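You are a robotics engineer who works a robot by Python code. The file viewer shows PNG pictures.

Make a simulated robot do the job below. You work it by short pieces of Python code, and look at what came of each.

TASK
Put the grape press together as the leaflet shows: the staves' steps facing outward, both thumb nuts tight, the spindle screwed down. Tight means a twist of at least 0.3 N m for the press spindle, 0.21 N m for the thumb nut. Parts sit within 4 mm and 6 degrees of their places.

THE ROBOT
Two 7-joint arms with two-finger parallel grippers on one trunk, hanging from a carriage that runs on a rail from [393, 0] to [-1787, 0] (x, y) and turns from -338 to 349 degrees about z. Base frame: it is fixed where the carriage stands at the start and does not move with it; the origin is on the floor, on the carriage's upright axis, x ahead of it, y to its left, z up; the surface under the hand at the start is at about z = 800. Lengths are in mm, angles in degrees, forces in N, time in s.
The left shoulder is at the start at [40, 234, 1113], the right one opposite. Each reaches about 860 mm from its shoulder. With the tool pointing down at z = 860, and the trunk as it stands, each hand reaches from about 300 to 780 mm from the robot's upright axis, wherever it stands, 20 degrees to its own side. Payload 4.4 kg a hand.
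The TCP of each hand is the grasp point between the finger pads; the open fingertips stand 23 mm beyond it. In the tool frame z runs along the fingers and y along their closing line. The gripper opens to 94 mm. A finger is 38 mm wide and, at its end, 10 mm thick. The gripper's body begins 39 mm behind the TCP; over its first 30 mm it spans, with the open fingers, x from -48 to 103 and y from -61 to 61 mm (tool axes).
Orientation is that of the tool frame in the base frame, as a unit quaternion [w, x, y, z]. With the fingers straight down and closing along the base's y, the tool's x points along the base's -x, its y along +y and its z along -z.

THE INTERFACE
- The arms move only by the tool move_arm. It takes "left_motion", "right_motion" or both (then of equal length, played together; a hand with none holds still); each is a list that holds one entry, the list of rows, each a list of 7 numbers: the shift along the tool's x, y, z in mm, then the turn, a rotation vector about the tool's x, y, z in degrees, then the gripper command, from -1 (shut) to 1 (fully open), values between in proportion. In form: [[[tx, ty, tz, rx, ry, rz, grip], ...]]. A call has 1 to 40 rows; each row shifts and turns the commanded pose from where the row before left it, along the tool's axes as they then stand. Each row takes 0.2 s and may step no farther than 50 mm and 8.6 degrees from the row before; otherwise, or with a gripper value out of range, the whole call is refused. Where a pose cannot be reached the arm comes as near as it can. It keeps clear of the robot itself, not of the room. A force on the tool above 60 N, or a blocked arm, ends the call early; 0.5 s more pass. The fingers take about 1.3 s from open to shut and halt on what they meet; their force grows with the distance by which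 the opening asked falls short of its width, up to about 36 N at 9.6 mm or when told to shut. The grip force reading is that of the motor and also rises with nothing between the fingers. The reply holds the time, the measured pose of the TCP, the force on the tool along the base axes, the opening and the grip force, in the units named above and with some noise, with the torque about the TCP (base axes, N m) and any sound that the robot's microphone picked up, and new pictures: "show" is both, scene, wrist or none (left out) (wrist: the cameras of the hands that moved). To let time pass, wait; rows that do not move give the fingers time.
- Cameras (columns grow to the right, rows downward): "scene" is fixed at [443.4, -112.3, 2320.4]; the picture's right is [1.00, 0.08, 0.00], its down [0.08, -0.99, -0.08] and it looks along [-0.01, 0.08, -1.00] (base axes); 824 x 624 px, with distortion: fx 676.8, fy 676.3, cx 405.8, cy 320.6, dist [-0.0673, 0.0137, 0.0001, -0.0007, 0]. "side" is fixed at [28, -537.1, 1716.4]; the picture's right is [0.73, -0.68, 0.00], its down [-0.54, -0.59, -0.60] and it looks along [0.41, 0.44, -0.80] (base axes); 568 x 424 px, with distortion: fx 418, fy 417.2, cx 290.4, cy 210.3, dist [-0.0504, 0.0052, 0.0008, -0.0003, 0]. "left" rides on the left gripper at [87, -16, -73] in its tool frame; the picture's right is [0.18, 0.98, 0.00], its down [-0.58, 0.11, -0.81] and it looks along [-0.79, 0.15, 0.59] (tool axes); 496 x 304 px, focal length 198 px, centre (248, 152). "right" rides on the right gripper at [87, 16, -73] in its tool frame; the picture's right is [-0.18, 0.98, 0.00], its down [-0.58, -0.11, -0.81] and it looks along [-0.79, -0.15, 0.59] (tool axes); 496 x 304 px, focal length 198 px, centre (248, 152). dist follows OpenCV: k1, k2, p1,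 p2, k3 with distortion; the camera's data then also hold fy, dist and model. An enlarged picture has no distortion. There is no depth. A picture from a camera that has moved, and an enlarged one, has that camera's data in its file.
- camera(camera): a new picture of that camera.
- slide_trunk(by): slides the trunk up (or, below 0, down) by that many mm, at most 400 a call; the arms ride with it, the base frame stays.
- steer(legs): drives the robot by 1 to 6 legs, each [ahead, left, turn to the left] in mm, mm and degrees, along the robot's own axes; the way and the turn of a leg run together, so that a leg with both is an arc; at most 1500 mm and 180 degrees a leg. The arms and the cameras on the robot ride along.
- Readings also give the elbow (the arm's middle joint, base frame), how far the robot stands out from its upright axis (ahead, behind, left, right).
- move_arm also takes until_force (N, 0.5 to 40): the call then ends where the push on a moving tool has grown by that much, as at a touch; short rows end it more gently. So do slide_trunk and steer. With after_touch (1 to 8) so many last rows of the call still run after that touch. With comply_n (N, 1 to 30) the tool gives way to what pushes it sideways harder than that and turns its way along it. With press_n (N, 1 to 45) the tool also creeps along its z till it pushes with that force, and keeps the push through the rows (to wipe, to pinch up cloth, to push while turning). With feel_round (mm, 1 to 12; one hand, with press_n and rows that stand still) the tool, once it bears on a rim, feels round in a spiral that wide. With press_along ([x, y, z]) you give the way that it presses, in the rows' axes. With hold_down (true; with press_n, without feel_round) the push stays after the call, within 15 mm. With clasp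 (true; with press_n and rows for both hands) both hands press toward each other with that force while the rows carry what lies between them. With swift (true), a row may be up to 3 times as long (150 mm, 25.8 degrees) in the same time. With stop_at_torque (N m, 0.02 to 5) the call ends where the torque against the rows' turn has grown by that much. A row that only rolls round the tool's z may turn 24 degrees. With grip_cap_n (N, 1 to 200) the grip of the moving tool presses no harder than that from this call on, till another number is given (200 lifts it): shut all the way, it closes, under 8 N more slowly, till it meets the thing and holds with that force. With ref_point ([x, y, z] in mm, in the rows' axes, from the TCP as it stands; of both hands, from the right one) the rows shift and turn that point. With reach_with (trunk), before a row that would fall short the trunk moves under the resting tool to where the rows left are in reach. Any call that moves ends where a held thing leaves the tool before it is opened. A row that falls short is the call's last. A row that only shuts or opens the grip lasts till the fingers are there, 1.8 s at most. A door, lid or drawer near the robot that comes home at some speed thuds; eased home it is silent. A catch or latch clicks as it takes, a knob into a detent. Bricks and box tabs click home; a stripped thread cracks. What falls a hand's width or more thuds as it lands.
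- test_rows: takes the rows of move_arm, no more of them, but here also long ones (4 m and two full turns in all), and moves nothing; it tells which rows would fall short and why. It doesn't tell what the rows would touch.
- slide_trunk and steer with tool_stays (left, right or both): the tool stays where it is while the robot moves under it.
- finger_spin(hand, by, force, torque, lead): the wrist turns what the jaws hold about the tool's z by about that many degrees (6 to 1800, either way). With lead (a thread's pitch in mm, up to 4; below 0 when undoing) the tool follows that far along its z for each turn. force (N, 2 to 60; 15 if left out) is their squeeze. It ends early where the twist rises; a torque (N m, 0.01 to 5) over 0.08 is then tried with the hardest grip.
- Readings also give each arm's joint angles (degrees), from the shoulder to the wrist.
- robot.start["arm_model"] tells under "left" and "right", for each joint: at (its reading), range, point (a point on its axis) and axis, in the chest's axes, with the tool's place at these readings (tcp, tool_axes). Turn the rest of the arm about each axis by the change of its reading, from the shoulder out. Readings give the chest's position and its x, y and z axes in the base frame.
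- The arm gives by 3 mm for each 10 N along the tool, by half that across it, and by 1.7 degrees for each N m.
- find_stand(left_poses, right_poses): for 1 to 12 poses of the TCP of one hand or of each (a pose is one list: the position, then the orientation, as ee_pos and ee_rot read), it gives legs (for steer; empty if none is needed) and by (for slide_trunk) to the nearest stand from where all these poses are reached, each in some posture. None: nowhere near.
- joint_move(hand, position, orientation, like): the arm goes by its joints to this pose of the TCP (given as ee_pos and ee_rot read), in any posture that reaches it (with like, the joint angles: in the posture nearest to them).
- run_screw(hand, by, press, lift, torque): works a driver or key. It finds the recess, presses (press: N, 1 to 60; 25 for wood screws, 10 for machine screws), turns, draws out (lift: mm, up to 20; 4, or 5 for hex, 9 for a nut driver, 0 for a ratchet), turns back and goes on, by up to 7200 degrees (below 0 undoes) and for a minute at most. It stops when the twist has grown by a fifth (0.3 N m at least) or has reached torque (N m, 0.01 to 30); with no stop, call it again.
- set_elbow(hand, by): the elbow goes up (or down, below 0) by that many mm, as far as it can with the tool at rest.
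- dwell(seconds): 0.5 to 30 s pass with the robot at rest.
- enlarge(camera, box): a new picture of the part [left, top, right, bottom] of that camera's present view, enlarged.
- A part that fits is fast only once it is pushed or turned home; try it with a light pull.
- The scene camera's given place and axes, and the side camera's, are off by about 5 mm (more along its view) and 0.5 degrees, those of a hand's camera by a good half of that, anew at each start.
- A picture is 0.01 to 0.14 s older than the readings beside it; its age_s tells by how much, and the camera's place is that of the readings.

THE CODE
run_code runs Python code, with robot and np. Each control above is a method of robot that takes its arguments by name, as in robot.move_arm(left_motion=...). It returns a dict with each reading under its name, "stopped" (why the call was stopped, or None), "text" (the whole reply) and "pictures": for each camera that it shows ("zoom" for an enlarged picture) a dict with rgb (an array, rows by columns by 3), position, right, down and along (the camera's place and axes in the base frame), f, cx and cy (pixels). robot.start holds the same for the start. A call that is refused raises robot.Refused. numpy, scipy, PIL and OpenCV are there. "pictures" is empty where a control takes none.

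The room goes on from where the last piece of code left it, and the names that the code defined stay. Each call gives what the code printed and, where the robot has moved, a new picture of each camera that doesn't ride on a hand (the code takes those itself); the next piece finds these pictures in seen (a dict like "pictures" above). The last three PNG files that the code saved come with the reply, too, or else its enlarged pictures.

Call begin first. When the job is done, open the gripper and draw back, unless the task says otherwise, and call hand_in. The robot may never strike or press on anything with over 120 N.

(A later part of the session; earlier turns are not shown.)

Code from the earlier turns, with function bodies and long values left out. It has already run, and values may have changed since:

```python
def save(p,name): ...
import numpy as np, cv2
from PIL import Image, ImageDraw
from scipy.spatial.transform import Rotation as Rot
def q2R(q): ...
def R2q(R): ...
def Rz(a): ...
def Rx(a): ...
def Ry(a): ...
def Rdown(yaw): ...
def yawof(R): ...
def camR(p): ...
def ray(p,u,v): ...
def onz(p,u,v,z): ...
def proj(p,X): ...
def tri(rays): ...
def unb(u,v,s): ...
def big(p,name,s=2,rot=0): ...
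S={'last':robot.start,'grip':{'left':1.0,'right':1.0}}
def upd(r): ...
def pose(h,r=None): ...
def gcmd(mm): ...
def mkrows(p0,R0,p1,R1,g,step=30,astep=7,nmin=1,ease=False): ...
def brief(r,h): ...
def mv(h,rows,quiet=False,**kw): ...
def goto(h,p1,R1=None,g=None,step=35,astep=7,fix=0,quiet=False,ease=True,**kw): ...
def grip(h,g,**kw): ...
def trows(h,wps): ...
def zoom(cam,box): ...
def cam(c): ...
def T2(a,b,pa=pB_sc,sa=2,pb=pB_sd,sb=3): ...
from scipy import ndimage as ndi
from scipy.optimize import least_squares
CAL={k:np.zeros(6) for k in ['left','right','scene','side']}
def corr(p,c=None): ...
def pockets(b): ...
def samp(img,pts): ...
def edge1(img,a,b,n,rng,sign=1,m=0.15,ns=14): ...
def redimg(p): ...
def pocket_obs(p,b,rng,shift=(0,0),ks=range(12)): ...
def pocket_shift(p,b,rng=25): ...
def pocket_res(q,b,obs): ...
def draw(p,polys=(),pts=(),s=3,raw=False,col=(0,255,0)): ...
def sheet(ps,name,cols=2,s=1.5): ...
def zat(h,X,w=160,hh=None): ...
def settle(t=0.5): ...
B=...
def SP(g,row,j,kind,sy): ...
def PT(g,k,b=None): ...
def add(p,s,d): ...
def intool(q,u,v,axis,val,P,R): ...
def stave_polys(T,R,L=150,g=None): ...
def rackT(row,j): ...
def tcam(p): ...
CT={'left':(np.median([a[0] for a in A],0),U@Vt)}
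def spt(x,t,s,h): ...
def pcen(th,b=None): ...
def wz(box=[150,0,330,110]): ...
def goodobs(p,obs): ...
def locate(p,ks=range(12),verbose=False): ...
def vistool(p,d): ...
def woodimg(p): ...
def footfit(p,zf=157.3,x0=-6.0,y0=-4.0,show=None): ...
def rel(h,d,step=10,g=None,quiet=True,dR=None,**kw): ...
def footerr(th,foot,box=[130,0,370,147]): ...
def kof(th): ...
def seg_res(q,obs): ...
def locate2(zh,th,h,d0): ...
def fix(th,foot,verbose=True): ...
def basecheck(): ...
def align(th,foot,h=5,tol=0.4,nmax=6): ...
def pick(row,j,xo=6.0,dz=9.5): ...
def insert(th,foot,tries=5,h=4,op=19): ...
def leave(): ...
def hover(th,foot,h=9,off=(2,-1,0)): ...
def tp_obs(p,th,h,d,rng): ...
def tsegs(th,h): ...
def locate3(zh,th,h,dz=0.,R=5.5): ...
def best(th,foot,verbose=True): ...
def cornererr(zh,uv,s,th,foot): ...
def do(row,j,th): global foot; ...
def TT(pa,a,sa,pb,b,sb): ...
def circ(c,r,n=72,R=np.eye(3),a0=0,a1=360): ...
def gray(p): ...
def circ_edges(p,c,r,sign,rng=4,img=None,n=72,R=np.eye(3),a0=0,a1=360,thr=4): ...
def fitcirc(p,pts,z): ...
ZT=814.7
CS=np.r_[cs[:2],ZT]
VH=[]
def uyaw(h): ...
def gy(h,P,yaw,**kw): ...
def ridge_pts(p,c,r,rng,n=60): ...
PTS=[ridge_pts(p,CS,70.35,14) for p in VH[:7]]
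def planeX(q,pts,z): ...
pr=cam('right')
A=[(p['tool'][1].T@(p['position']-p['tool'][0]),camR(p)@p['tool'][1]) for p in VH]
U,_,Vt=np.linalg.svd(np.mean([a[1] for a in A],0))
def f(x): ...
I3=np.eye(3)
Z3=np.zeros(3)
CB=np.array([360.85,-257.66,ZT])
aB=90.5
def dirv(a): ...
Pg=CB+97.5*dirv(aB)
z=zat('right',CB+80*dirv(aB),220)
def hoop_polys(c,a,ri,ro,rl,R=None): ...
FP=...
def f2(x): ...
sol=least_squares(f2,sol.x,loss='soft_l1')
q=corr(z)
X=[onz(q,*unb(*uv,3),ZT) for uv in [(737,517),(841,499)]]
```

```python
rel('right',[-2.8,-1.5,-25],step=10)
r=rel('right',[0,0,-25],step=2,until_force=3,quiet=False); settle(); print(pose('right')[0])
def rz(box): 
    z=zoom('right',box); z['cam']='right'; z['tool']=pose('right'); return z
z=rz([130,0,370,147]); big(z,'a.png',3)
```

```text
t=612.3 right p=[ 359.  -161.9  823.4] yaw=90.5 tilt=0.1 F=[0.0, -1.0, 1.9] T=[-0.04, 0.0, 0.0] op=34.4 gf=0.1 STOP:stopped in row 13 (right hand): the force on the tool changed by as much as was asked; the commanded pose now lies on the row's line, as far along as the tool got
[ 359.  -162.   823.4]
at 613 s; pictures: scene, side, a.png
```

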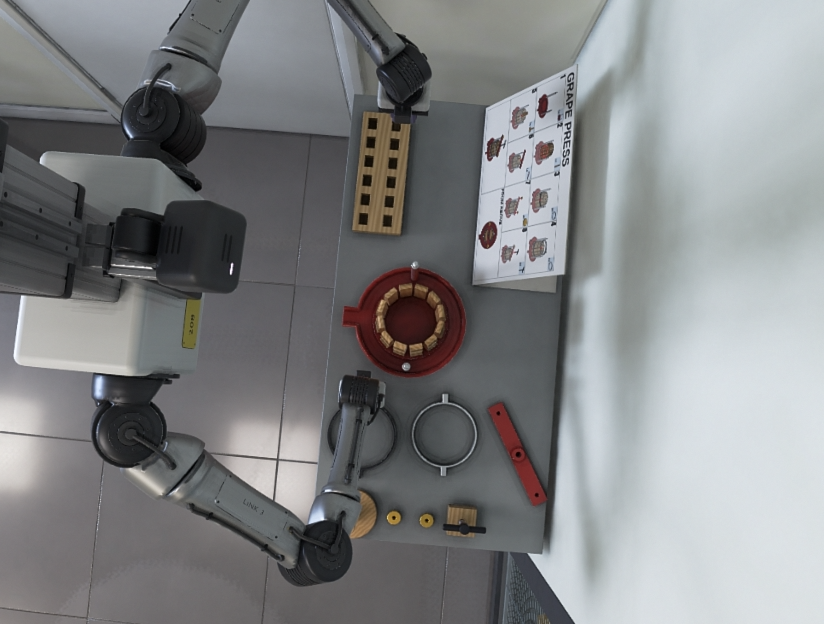

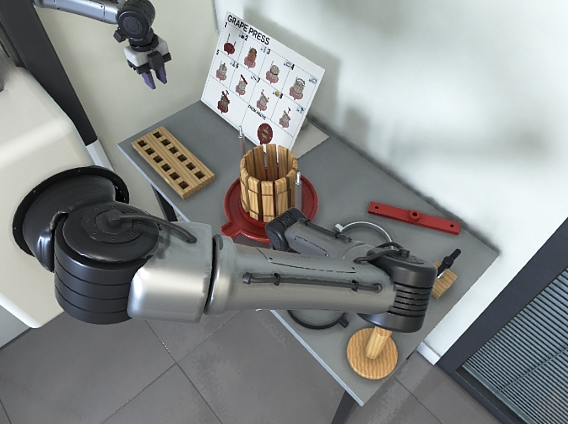

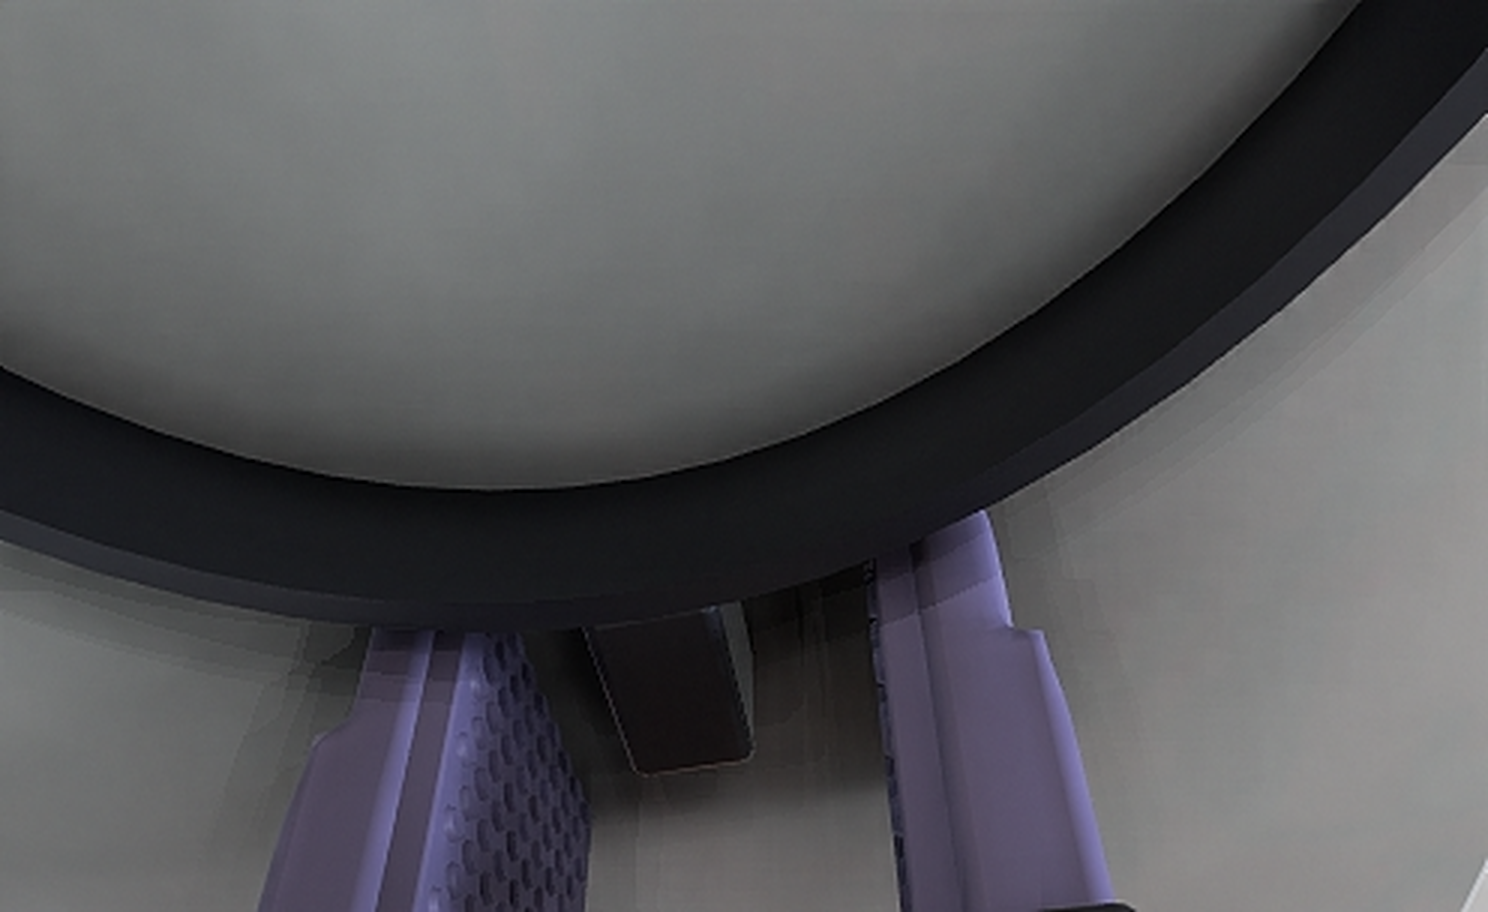

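```python
def tview(p):
    q=tcam(p); q['cam']='none'; return q
CAL['none']=np.zeros(6)
def hoopfit(z,c0,h,ri,ro,tilt0=0.,sg=(-1,1),free_tilt=False,rngs=(14,5,3),img=None,arc=48):
    """hoop in tool frame; c = centre of bottom face"""
    q=tview(z); x=np.r_[c0,tilt0,h]
    for rng in rngs:
        Rr=Ry(x[3]); obs=[]
        for r,dz,s in [(ri,0,sg[0]),(ro,1,sg[1])]:
            pts=circ_edges(q,x[:3]+Rr@[0,0,-dz*x[4]],r,s,rng,R=Rr,a0=180-arc,a1=180+arc,n=40,img=img,thr=5)
            if dz==1 and len(pts): pts=pts[np.abs(pts[:,0]-proj(q,[19,0,8])[0][0])>(125*q['f']/409)]
            obs.append((r,dz,pts))
        def f(y):
            out=[]; Rr=Ry(y[3])
            for r,dz,pts in obs:
                if len(pts)==0: continue
                cc=y[:3]+Rr@[0,0,-dz*y[4]]; d=np.c_[(pts[:,0]-q['cx'])/q['f'],(pts[:,1]-q['cy'])/q['f'],np.ones(len(pts))]@camR(q)
                o=Rr.T@(q['position']-cc); d=d@Rr; X=o+d*(-o[2]/d[:,2])[:,None]; out+=list((np.hypot(X[:,0],X[:,1])-r)/0.15)
            return np.r_[out,(y[2]-c0[2])/0.7,(y[3]-tilt0)/(3 if free_tilt else 0.2),(y[4]-h)/0.5]
        s=least_squares(f,x,loss='cauchy'); x=s.x
    return x,np.median(np.abs(s.fun)),[len(o[2]) for o in obs]
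zw=rz([48,0,448,245])
print(hoopfit(zw,[96,0,23],14.3,72.7,75.8))
rel('right',[0,0,1.2]); grip('right',-1); settle()
zw0=rz([48,0,448,245]); print(hoopfit(zw0,[96,0,24],14.3,72.7,75.8))
r=rel('right',[0,0,14],step=3,quiet=False); settle(1.5); print(S['last']['right_mean force'],S['last']['right_wrist_torque'])
zw1=rz([48,0,448,245]); print(hoopfit(zw1,[96,0,24],14.3,72.7,75.8,free_tilt=True))
sheet([zw0,zw1],'a.png',1,2.2)
```

```text
(array([96.87, -0.2 , 21.45, -0.02, 15.76]), np.float64(0.1467906813568239), [39, 20])
t=614.3 right p=[ 359.2 -163.8  823.1] yaw=90.5 tilt=0.1 F=[0.2, -0.4, 0.2] T=[0.0, -0.17, -0.01] op=11.3 gf=36.1
(array([96.8 ,  0.77, 22.52, -0.02, 15.75]), np.float64(0.11575280149619024), [39, 20])
t=616.4 right p=[ 358.3 -163.7  837.7] yaw=90.5 tilt=0.3 F=[-0.9, -0.2, -1.5] T=[0.18, 0.0, 0.01] op=11.3 gf=35.6
[0.14, -0.09, -2.22] [0.2, 0.0, -0.02]
(array([97.2 ,  0.93, 22.54, -0.54, 15.75]), np.float64(0.11417045815837432), [39, 21])
at 618 s; pictures: scene, side, a.png
```

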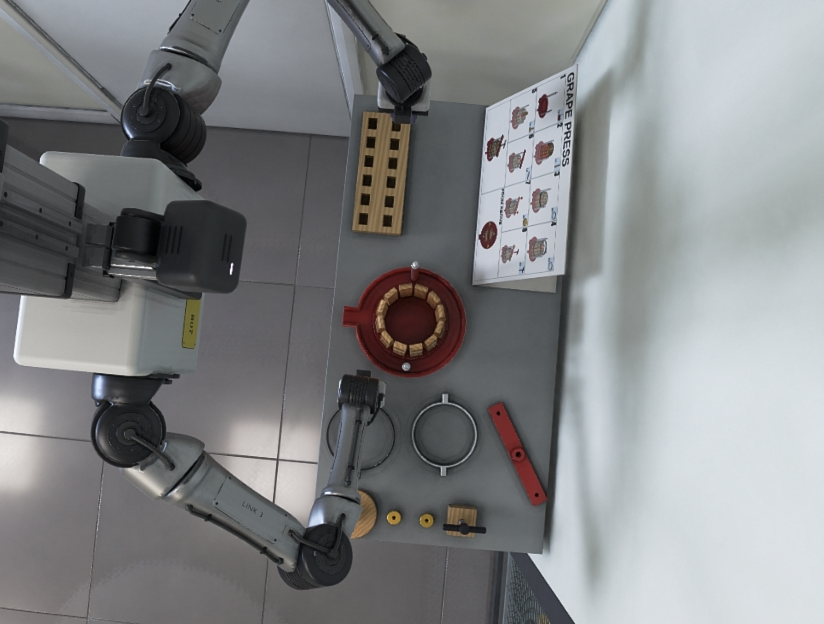

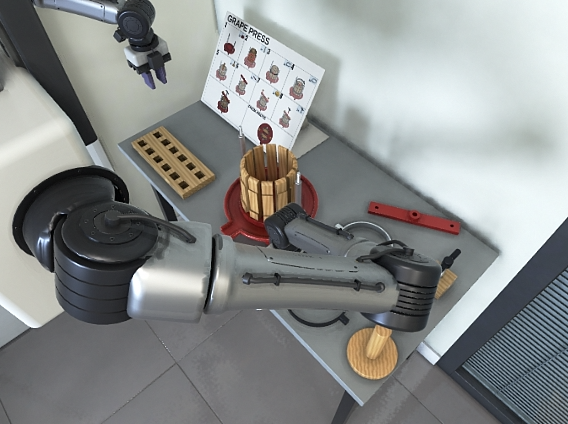

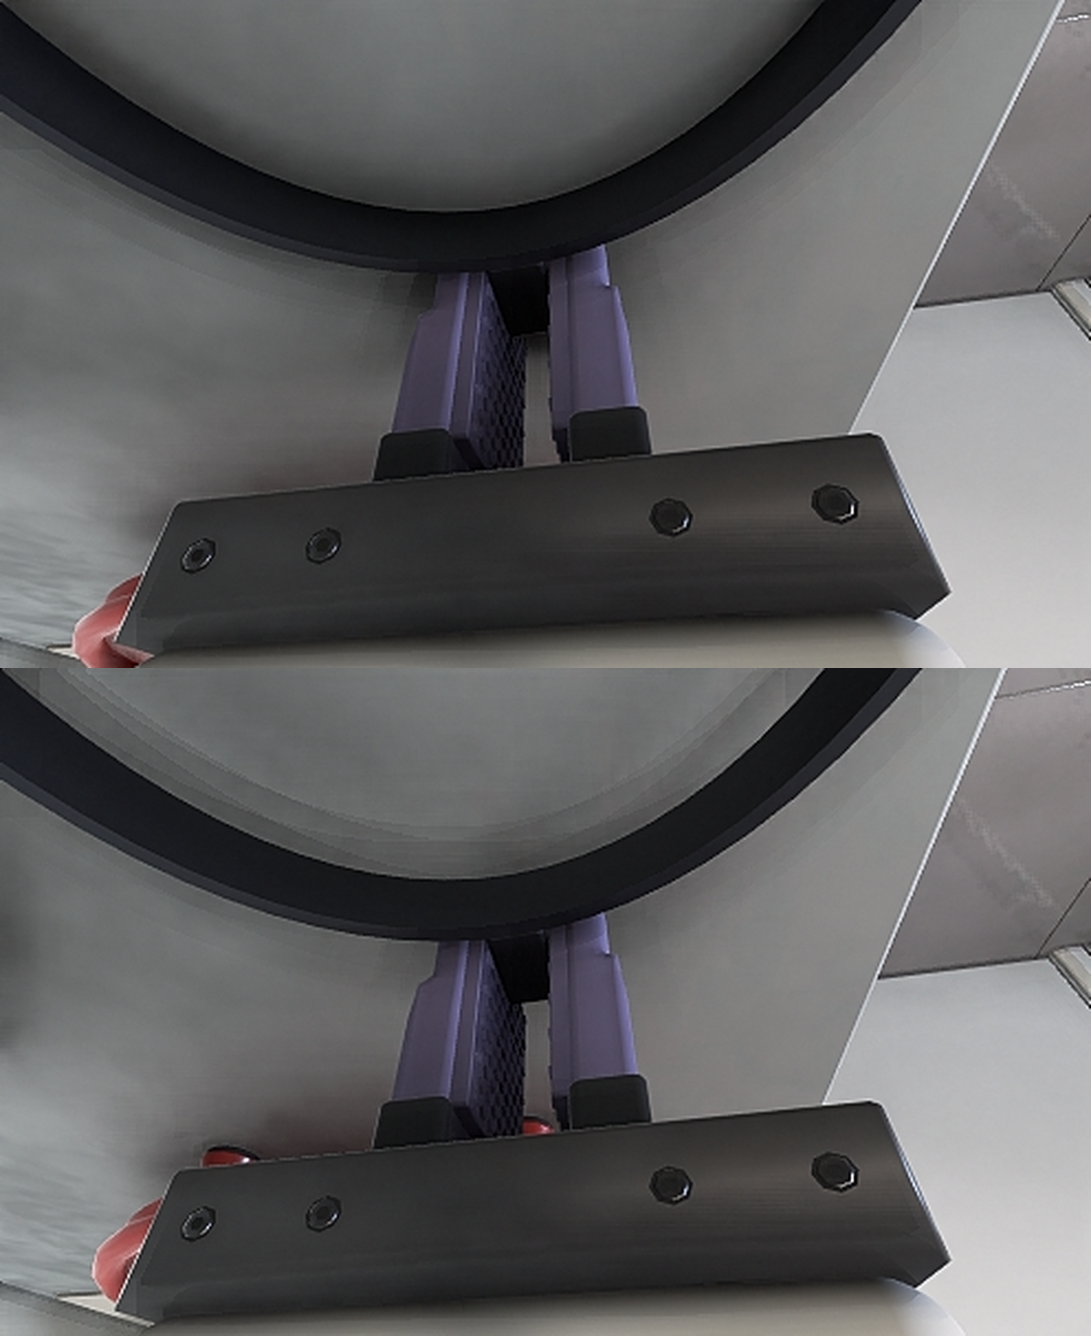

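```python
settle(4); zw1=rz([48,0,448,245]); x,_,_=hoopfit(zw1,[97,0.8,23],15.8,72.7,75.8,free_tilt=True); print(x)
def smooth(h,P1,R1=None,T=3.0,piv=None,**kw):
    """min-jerk style move; piv = tool-frame point that goes straight to P1"""
    P0,R0=pose(h); R1=R0 if R1 is None else (Rdown(R1) if np.isscalar(R1) else R1); piv=np.zeros(3) if piv is None else np.array(piv,float)
    n=int(round(T/0.2)); rv=Rot.from_matrix(R0.T@R1).as_rotvec(); Q0=P0+R0@piv; rows=[]; pp,Rp=P0,R0
    for i in range(1,n+1):
        t=i/n; s=t*t*(3-2*t); R=R0@Rot.from_rotvec(rv*s).as_matrix(); p=Q0+(np.array(P1,float)-Q0)*s-R@piv
        rows.append([float(v) for v in np.r_[Rp.T@(p-pp),np.degrees(Rot.from_matrix(Rp.T@R).as_rotvec()),S['grip'][h]]]); pp,Rp=p,R
    return mv(h,rows,**kw)
HC=np.array([97.0,0.9,22.6])
if abs(x[3])<1.5:
    P,R=pose('right'); c=P+R@HC
    print(trows('right',[([P[0]-10,P[1]-15,1090],90.5),([330,-80,1090],135),([350,1.5,1090],180),([350,1.5,910],180)]))
    smooth('right',[c[0]-8,c[1]-12,900],piv=HC,T=2)
    smooth('right',[c[0]-8,c[1]-12,1068],piv=HC,T=3)
    smooth('right',[B[0],B[1],1068],180+B[3],piv=HC,T=6); settle()
    zw1=rz([48,0,448,245]); print(hoopfit(zw1,[97,0.8,23],15.8,72.7,75.8,free_tilt=True)); big(zw1,'a.png',2.5)
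    zc=zoom('scene',[345,255,475,375]); zc['cam']='scene'; big(zc,'b.png',1.7)
```

```text
[97.28  1.01 22.61 -0.71 15.76]
every row is in reach
t=624.3 right p=[ 351.5 -174.8  921.5] yaw=90.5 tilt=0.3 F=[-0.4, -0.2, -3.1] T=[0.24, 0.0, -0.01] op=11.3 gf=36.1
t=627.7 right p=[ 352.6 -173.7 1089.3] yaw=90.5 tilt=0.2 F=[0.2, 0.1, -2.4] T=[0.21, 0.0, 0.02] op=11.3 gf=36.3
t=633.8 right p=[ 349.4    0.6 1091.7] yaw=179.7 tilt=0.2 F=[0.2, 0.0, -1.8] T=[0.0, 0.18, -0.01] op=11.3 gf=36.3
(array([97.08,  1.08, 22.67, -0.53, 15.74]), np.float64(0.12816061554805933), [39, 21])
at 634 s; pictures: scene, side, a.png, b.png
```

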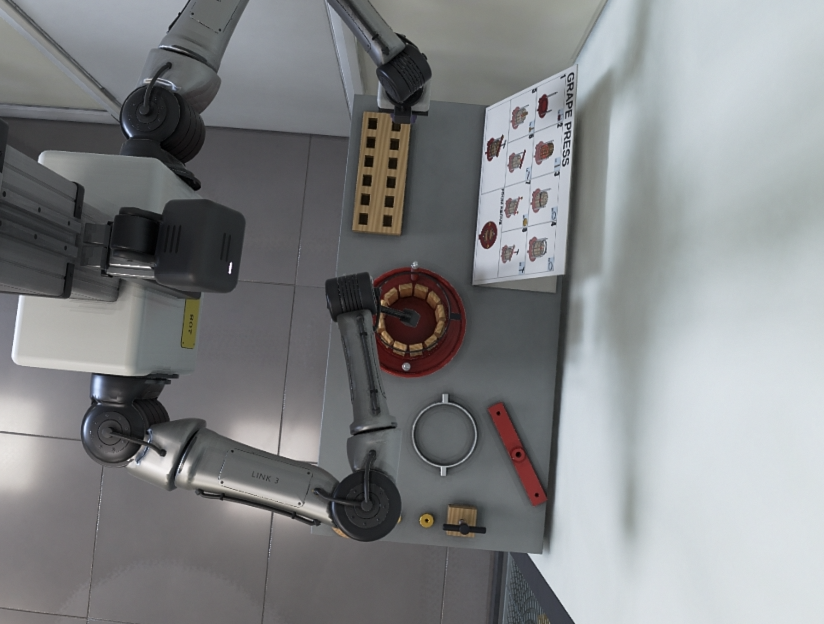

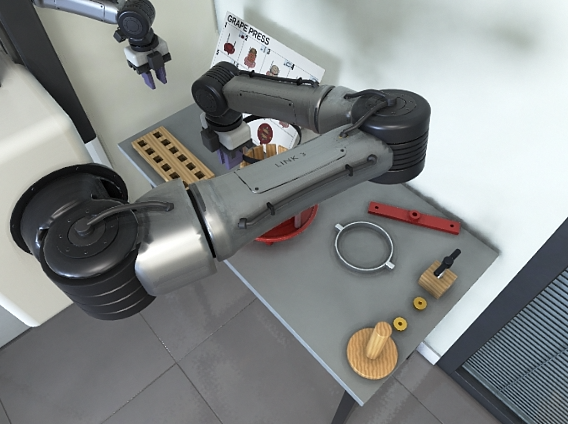

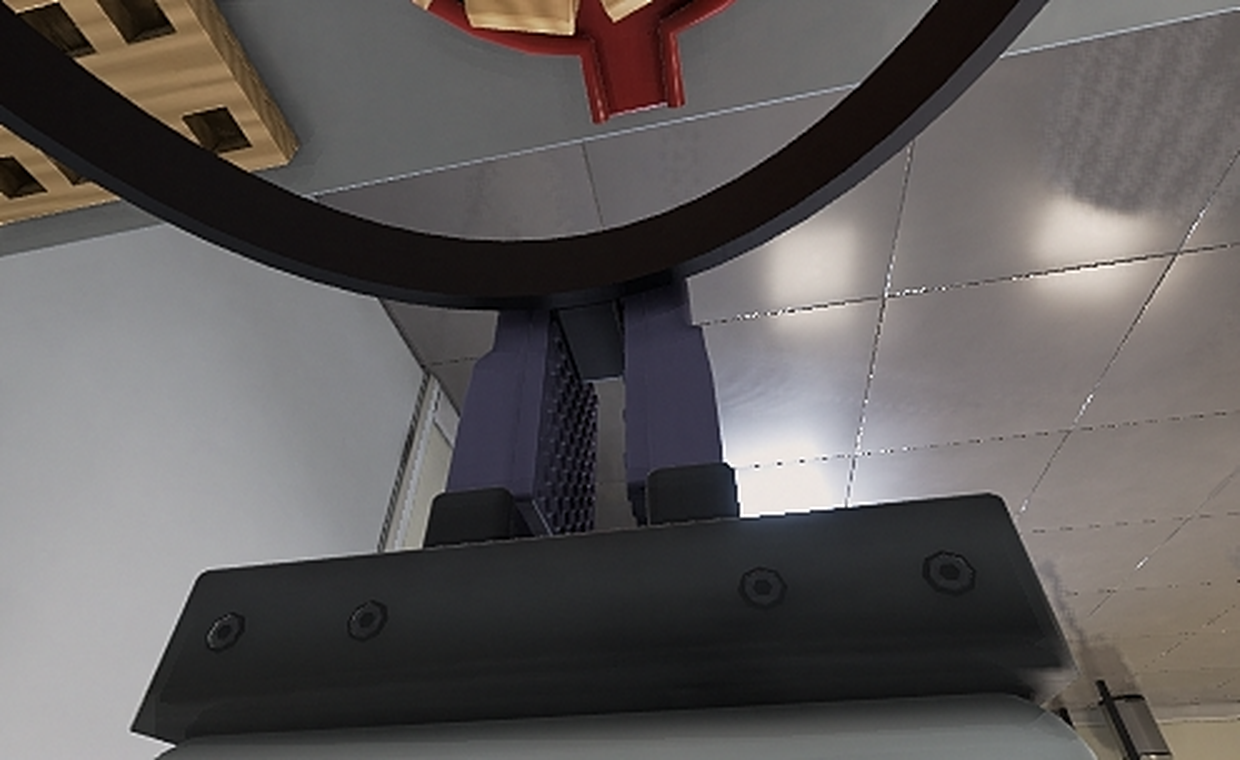

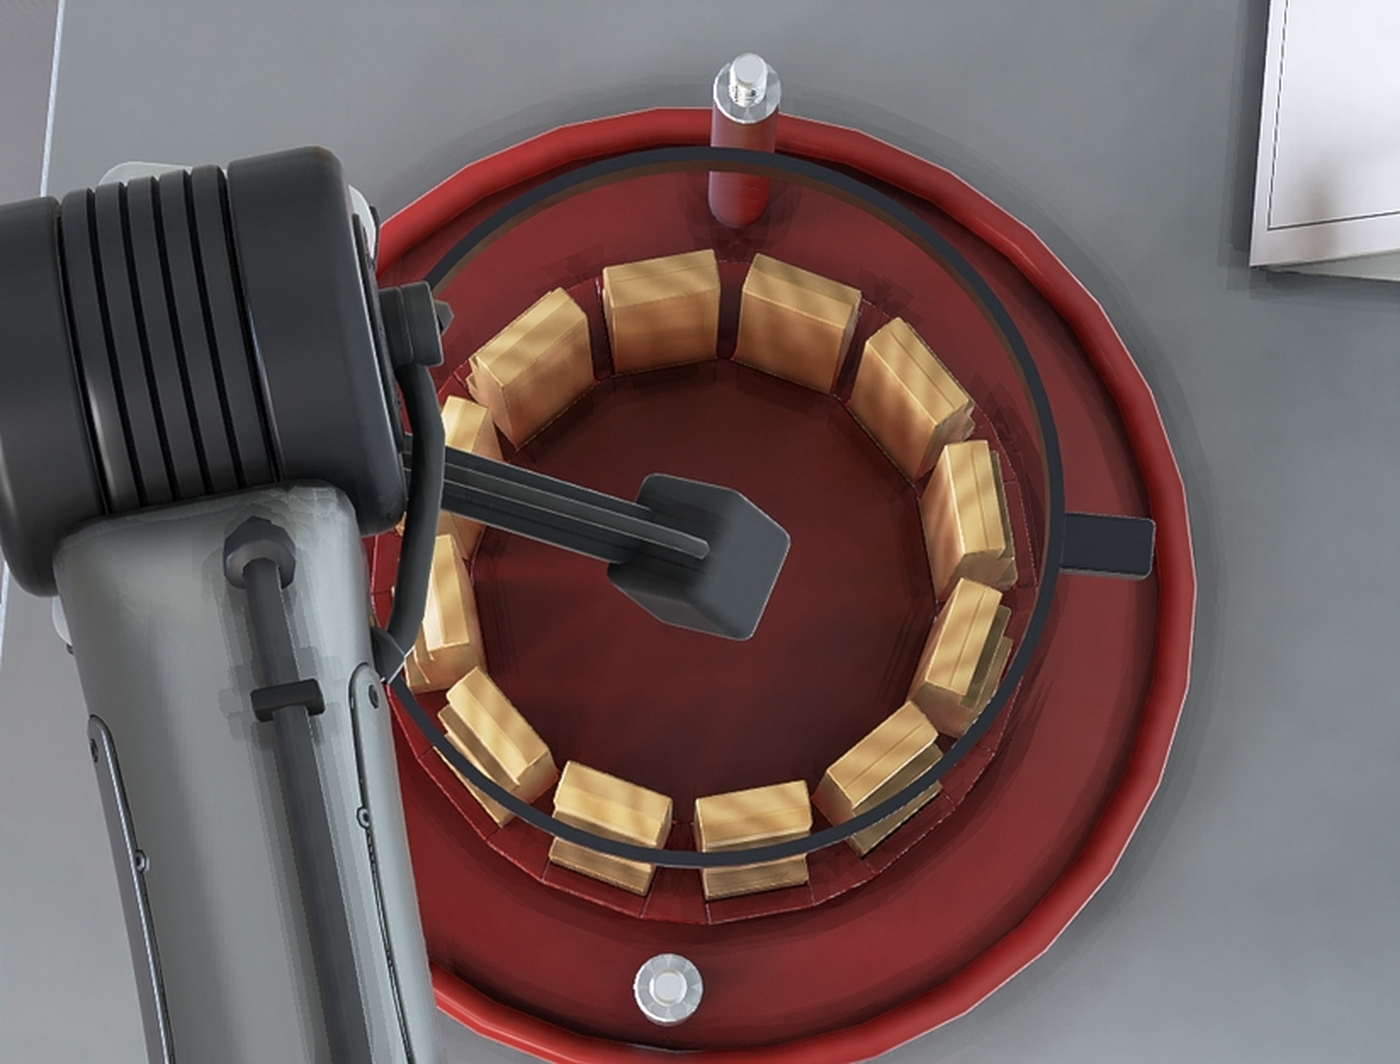

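```python
RC=B[:2]+[-0.3,-0.4]
def darkimg(p):
    a=p['rgb'].astype(float); return np.clip(a[...,0]-a[...,2],-5,40)*3   # hoop is neutral/blue, surroundings are red or wood
def hoopscene(ro,h=16,img=darkimg,sign=1,HCx=None):
    zc=zoom('scene',[358,272,462,368]); zc['cam']='scene'; P,R=pose('right'); c=P+R@(HC-[0,0,h]); S['zc']=zc
    for rng in (9,4,2.5):
        pts=circ_edges(zc,c,ro,sign,rng,img=img(zc),n=90,a0=-140,a1=130,thr=6); X=planeX(corr(zc),pts,c[2])
        s=least_squares(lambda x:np.hypot(X[:,0]-x[0],X[:,1]-x[1])-ro,c[:2],loss='cauchy',f_scale=0.2); c=np.r_[s.x,c[2]]
    print('hoop top centre',c,'err',c[:2]-RC,len(pts),round(np.median(np.abs(s.fun)),2),'by reading',P+R@(HC-[0,0,h])); return c
c=hoopscene(75.8)
P,R=pose('right'); zb=(P+R@HC)[2]
smooth('right',P+np.r_[RC-c[:2],1005-zb],T=2); settle(); c=hoopscene(75.8)
if np.abs(c[:2]-RC).max()<2.5:
    P,R=pose('right'); zb=(P+R@HC)[2]
    r=rel('right',np.r_[RC-c[:2],0]); r=rel('right',[0,0,970-zb],step=3,until_force=2,quiet=False); settle(); c=hoopscene(75.8)
draw(S['zc'],[circ(c,75.8)],s=1.8).save('a.png')
```

```text
hoop top centre [ 444.94    1.68 1085.29] err [-1.87  0.58] 78 0.08 by reading [ 446.4    -1.16 1085.29]
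t=636.8 right p=[ 351.3    0.1 1028.2] yaw=180.0 tilt=0.2 F=[-0.6, 0.6, -2.3] T=[-0.04, 0.25, 0.0] op=11.3 gf=35.8
hoop top centre [ 446.41    2.08 1021.79] err [-0.4   0.98] 84 0.11 by reading [ 448.21   -0.89 1021.79]
t=640.6 right p=[351.9  -0.4 991.4] yaw=180.0 tilt=0.2 F=[0.3, -0.6, -2.3] T=[0.01, 0.22, 0.0] op=11.3 gf=35.9
hoop top centre [447.51   0.37 984.7 ] err [ 0.7  -0.73] 85 0.13 by reading [448.9   -1.49 984.7 ]
at 641 s; pictures: scene, side, a.png
```

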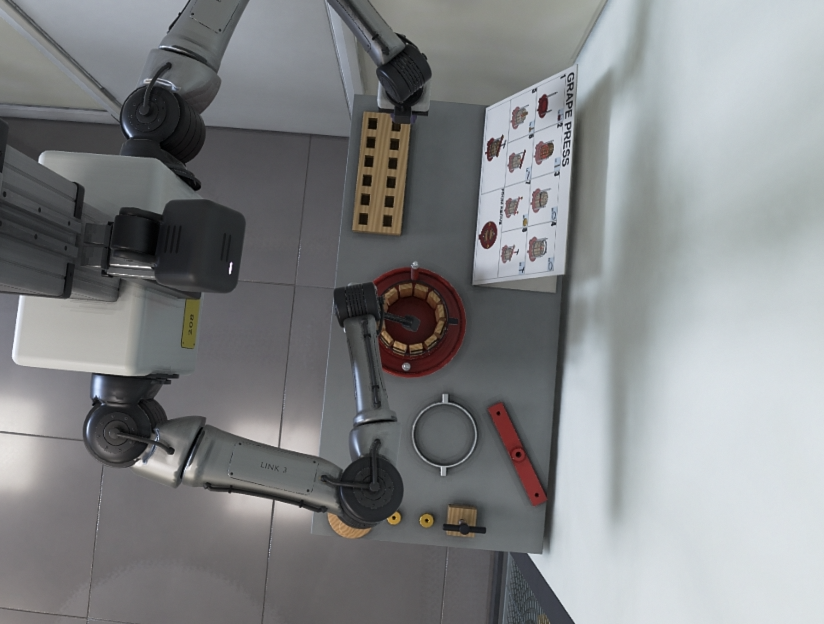

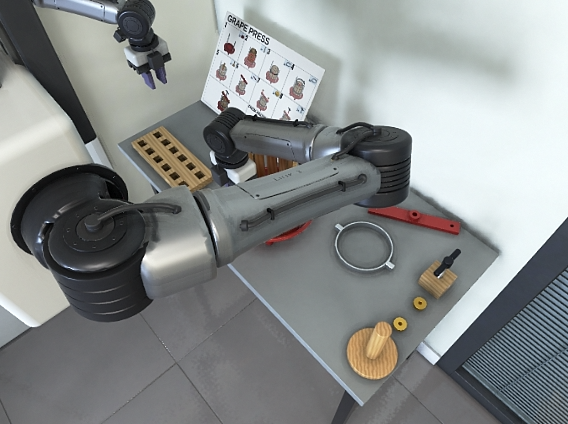

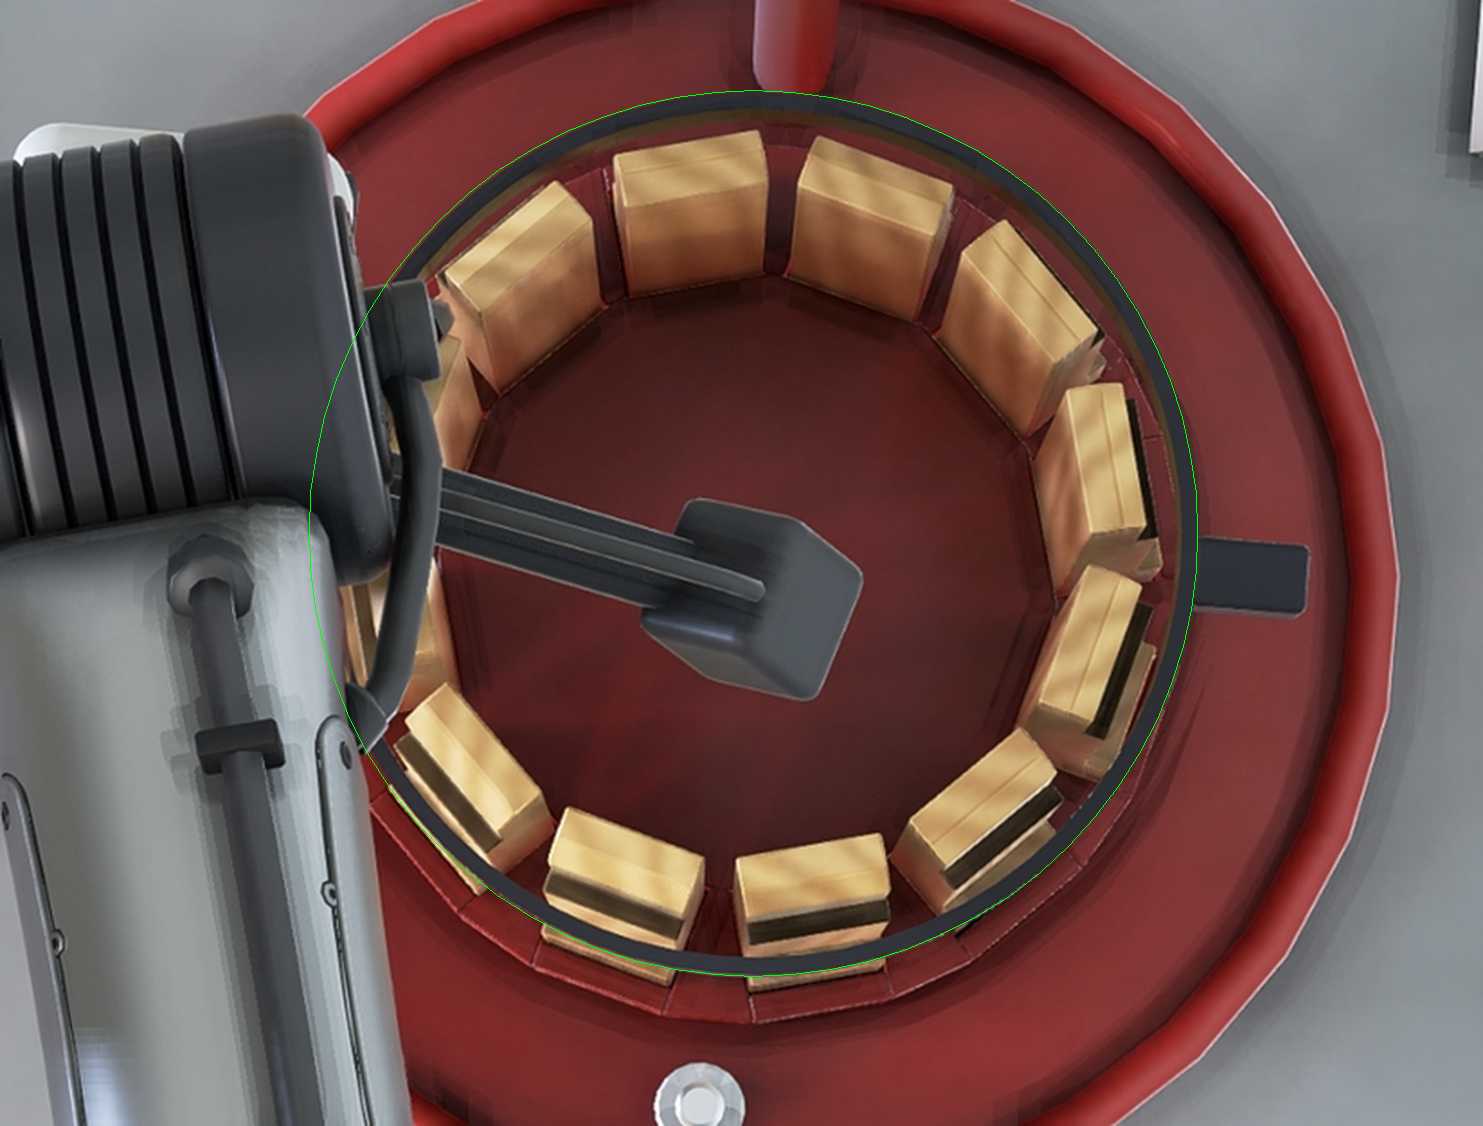

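```python
goto('left',[430,290,1000],Rdown(-90)@Ry(-10),g=1.0); settle()
for i in range(4):
    c=hoopscene(75.8); e=c[:2]-RC
    if np.linalg.norm(e)<0.4: break
    rel('right',np.r_[-0.8*e,0]); settle()
r=rel('right',[0,0,-12],step=1.5,until_force=1.8,quiet=False); settle(); print(S['last']['right_mean force'],S['last']['right_wrist_torque'])
c=hoopscene(75.8)
zl=zat('left',[420,0,980],200); big(zl,'a.png',3)
zw1=rz([48,0,448,245]); big(zw1,'b.png',2.5)
```

```text
t=642.7 left p=[ 429.2  290.3 1000.9] yaw=-89.8 tilt=10.0 F=[-0.1, 0.7, 0.4] T=[0.01, -0.01, 0.01] op=94.0 gf=0.1
hoop top centre [447.28   0.86 984.8 ] err [ 0.47 -0.25] 86 0.12 by reading [448.6   -1.09 984.8 ]
hoop top centre [447.3    0.83 984.99] err [ 0.48 -0.27] 86 0.13 by reading [448.71  -1.09 984.99]
hoop top centre [446.79   1.88 985.19] err [-0.03  0.78] 87 0.14 by reading [447.71   0.91 985.19]
hoop top centre [446.53   0.69 985.79] err [-0.28 -0.41] 84 0.14 by reading [448.21  -2.39 985.79]
t=648.6 right p=[351.8  -0.  979.4] yaw=180.0 tilt=0.1 F=[-1.0, 0.0, -1.8] T=[0.03, 0.21, 0.02] op=11.3 gf=36.4
[-0.16, -0.51, -2.15] [-0.02, 0.19, 0.01]
hoop top centre [446.57   1.17 972.9 ] err [-0.24  0.07] 86 0.14 by reading [448.7   -0.89 972.9 ]
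at 649 s; pictures: scene, side, a.png, b.png
```

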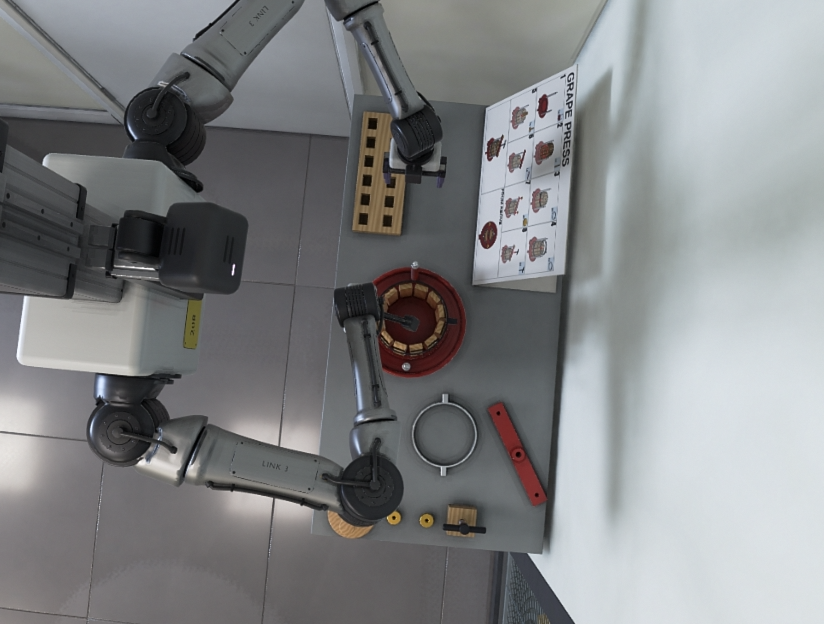

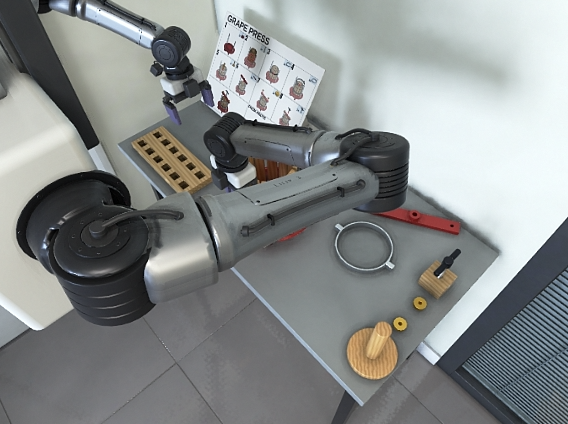

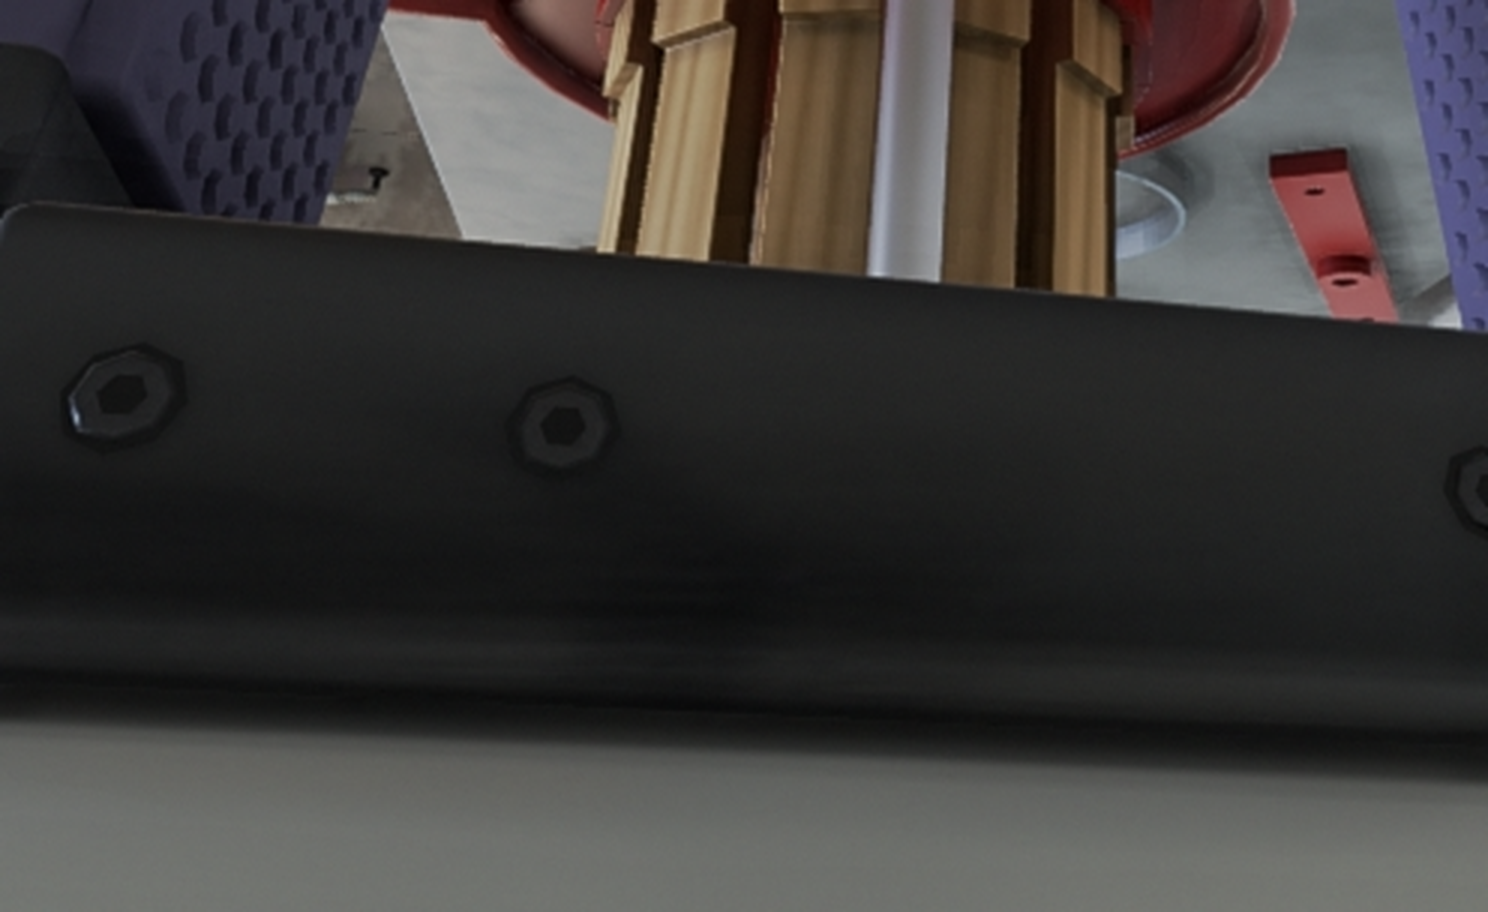

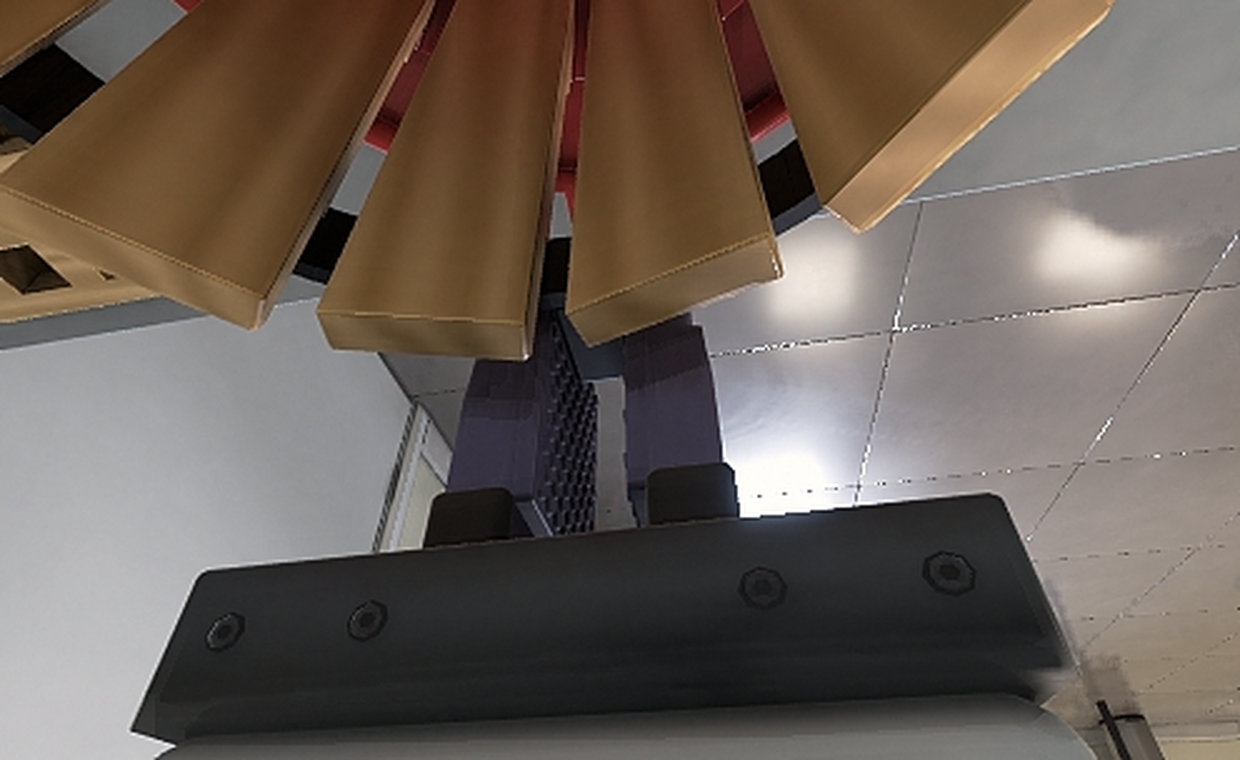

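```python
goto('left',[400,240,1020],Rdown(-90)@Ry(-45)); settle()
r=rel('right',[0,0,-35],step=2.5,until_force=2,quiet=False); settle(); print(S['last']['right_mean force'],S['last']['right_wrist_torque'])
zl=zat('left',[410,0,980],220); im=Image.fromarray(zl['rgb']).rotate(180); im.resize((1488,912),Image.LANCZOS).save('a.png')
```

```text
t=651.2 left p=[ 401.4  240.5 1018.6] yaw=-90.1 tilt=44.9 F=[0.2, 0.2, 0.3] T=[-0.02, 0.0, 0.03] op=94.0 gf=0.0
t=654.8 right p=[351.8  -0.5 944.2] yaw=180.0 tilt=0.1 F=[-0.6, 1.4, -3.2] T=[0.01, 0.25, -0.05] op=11.3 gf=36.0
[0.32, 0.01, -2.22] [-0.01, 0.25, 0.0]
at 655 s; pictures: scene, side, a.png
```

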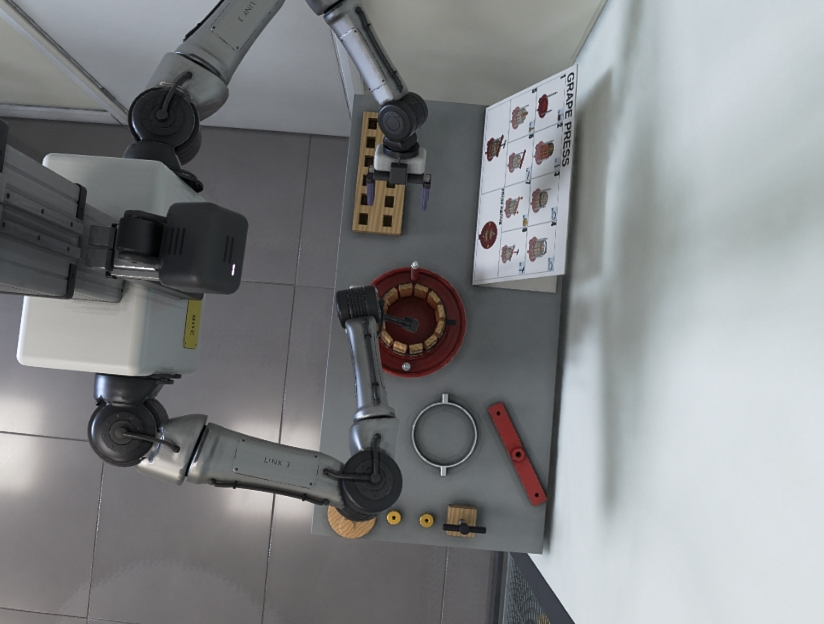

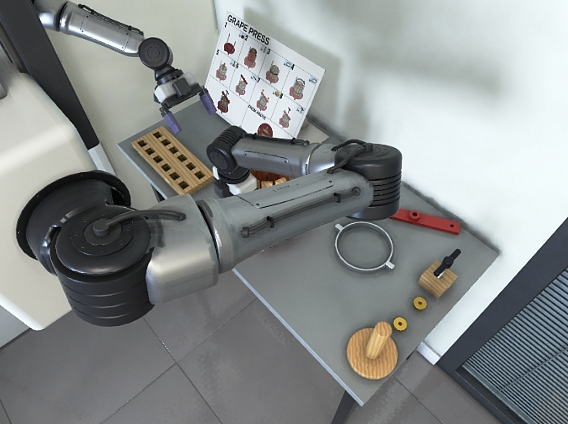

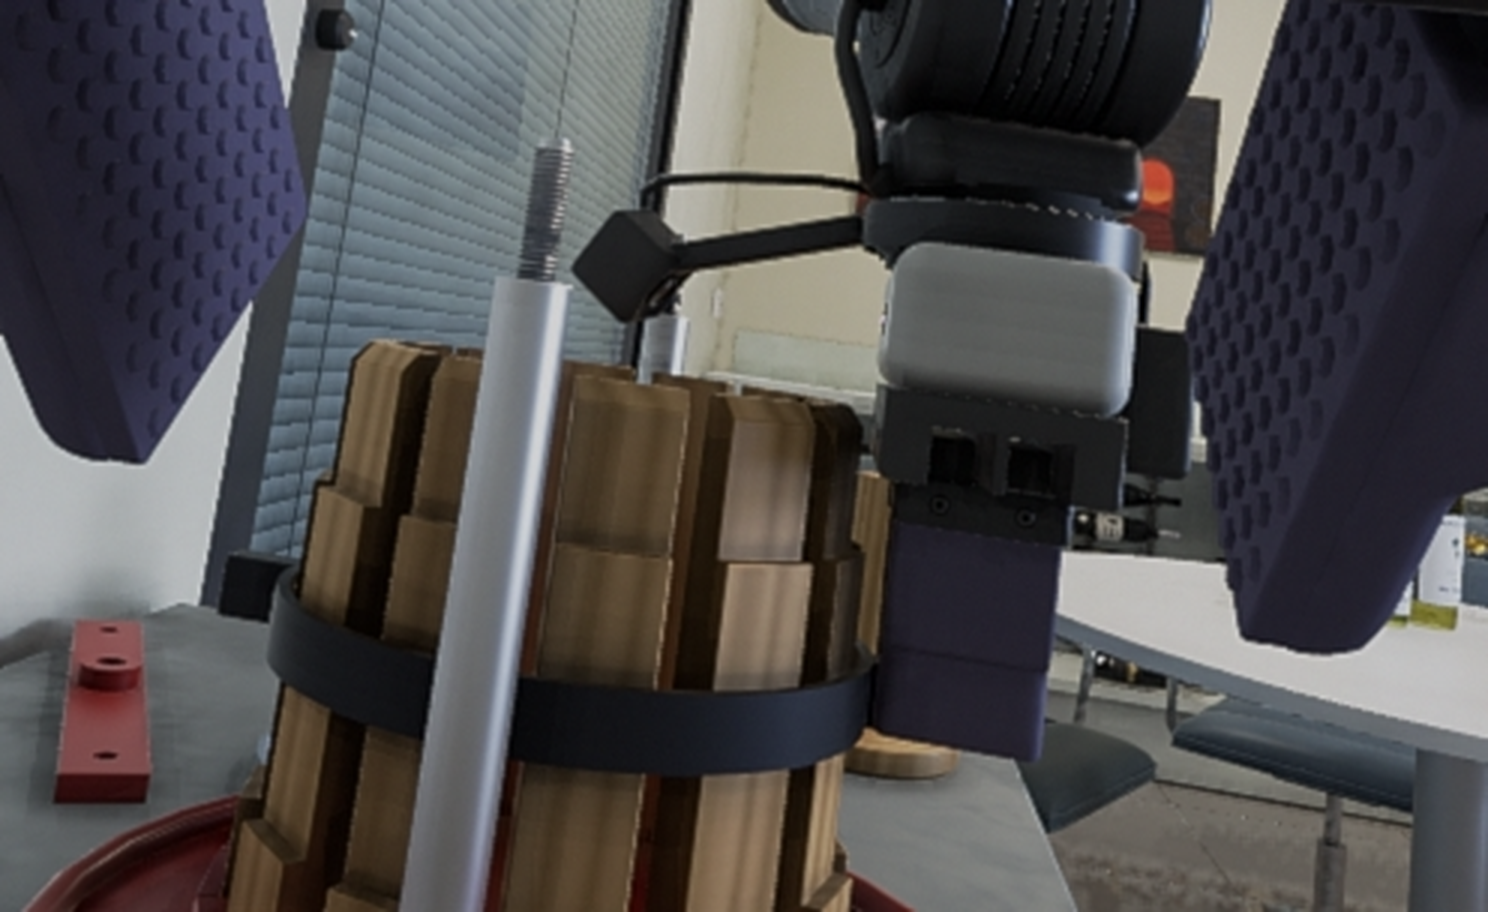

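```python
r=rel('right',[0,0,-24],step=2.5,until_force=2,quiet=False)
if not r['stopped']: r=rel('right',[0,0,-12],step=1.2,until_force=1.8,quiet=False)
settle(); print(S['last']['right_mean force'],S['last']['right_wrist_torque'])
def lview(X,w=220,name='a.png'):
    zl=zat('left',X,w); im=Image.fromarray(zl['rgb']).rotate(180); im.resize((1488,912),Image.LANCZOS).save(name); return zl
zl=lview([420,0,940],250)
```

```text
t=658.1 right p=[351.3  -0.1 923.1] yaw=180.0 tilt=0.1 F=[0.5, 1.2, -2.1] T=[-0.03, 0.21, 0.02] op=11.3 gf=35.8 STOP:stopped in row 10 (right hand): the force on the tool changed by as much as was asked; the commanded pose now lies on the row's line, as far along as the tool got
[-0.08, 0.41, -1.98] [0.0, 0.24, -0.02]
at 659 s; pictures: scene, side, a.png
```

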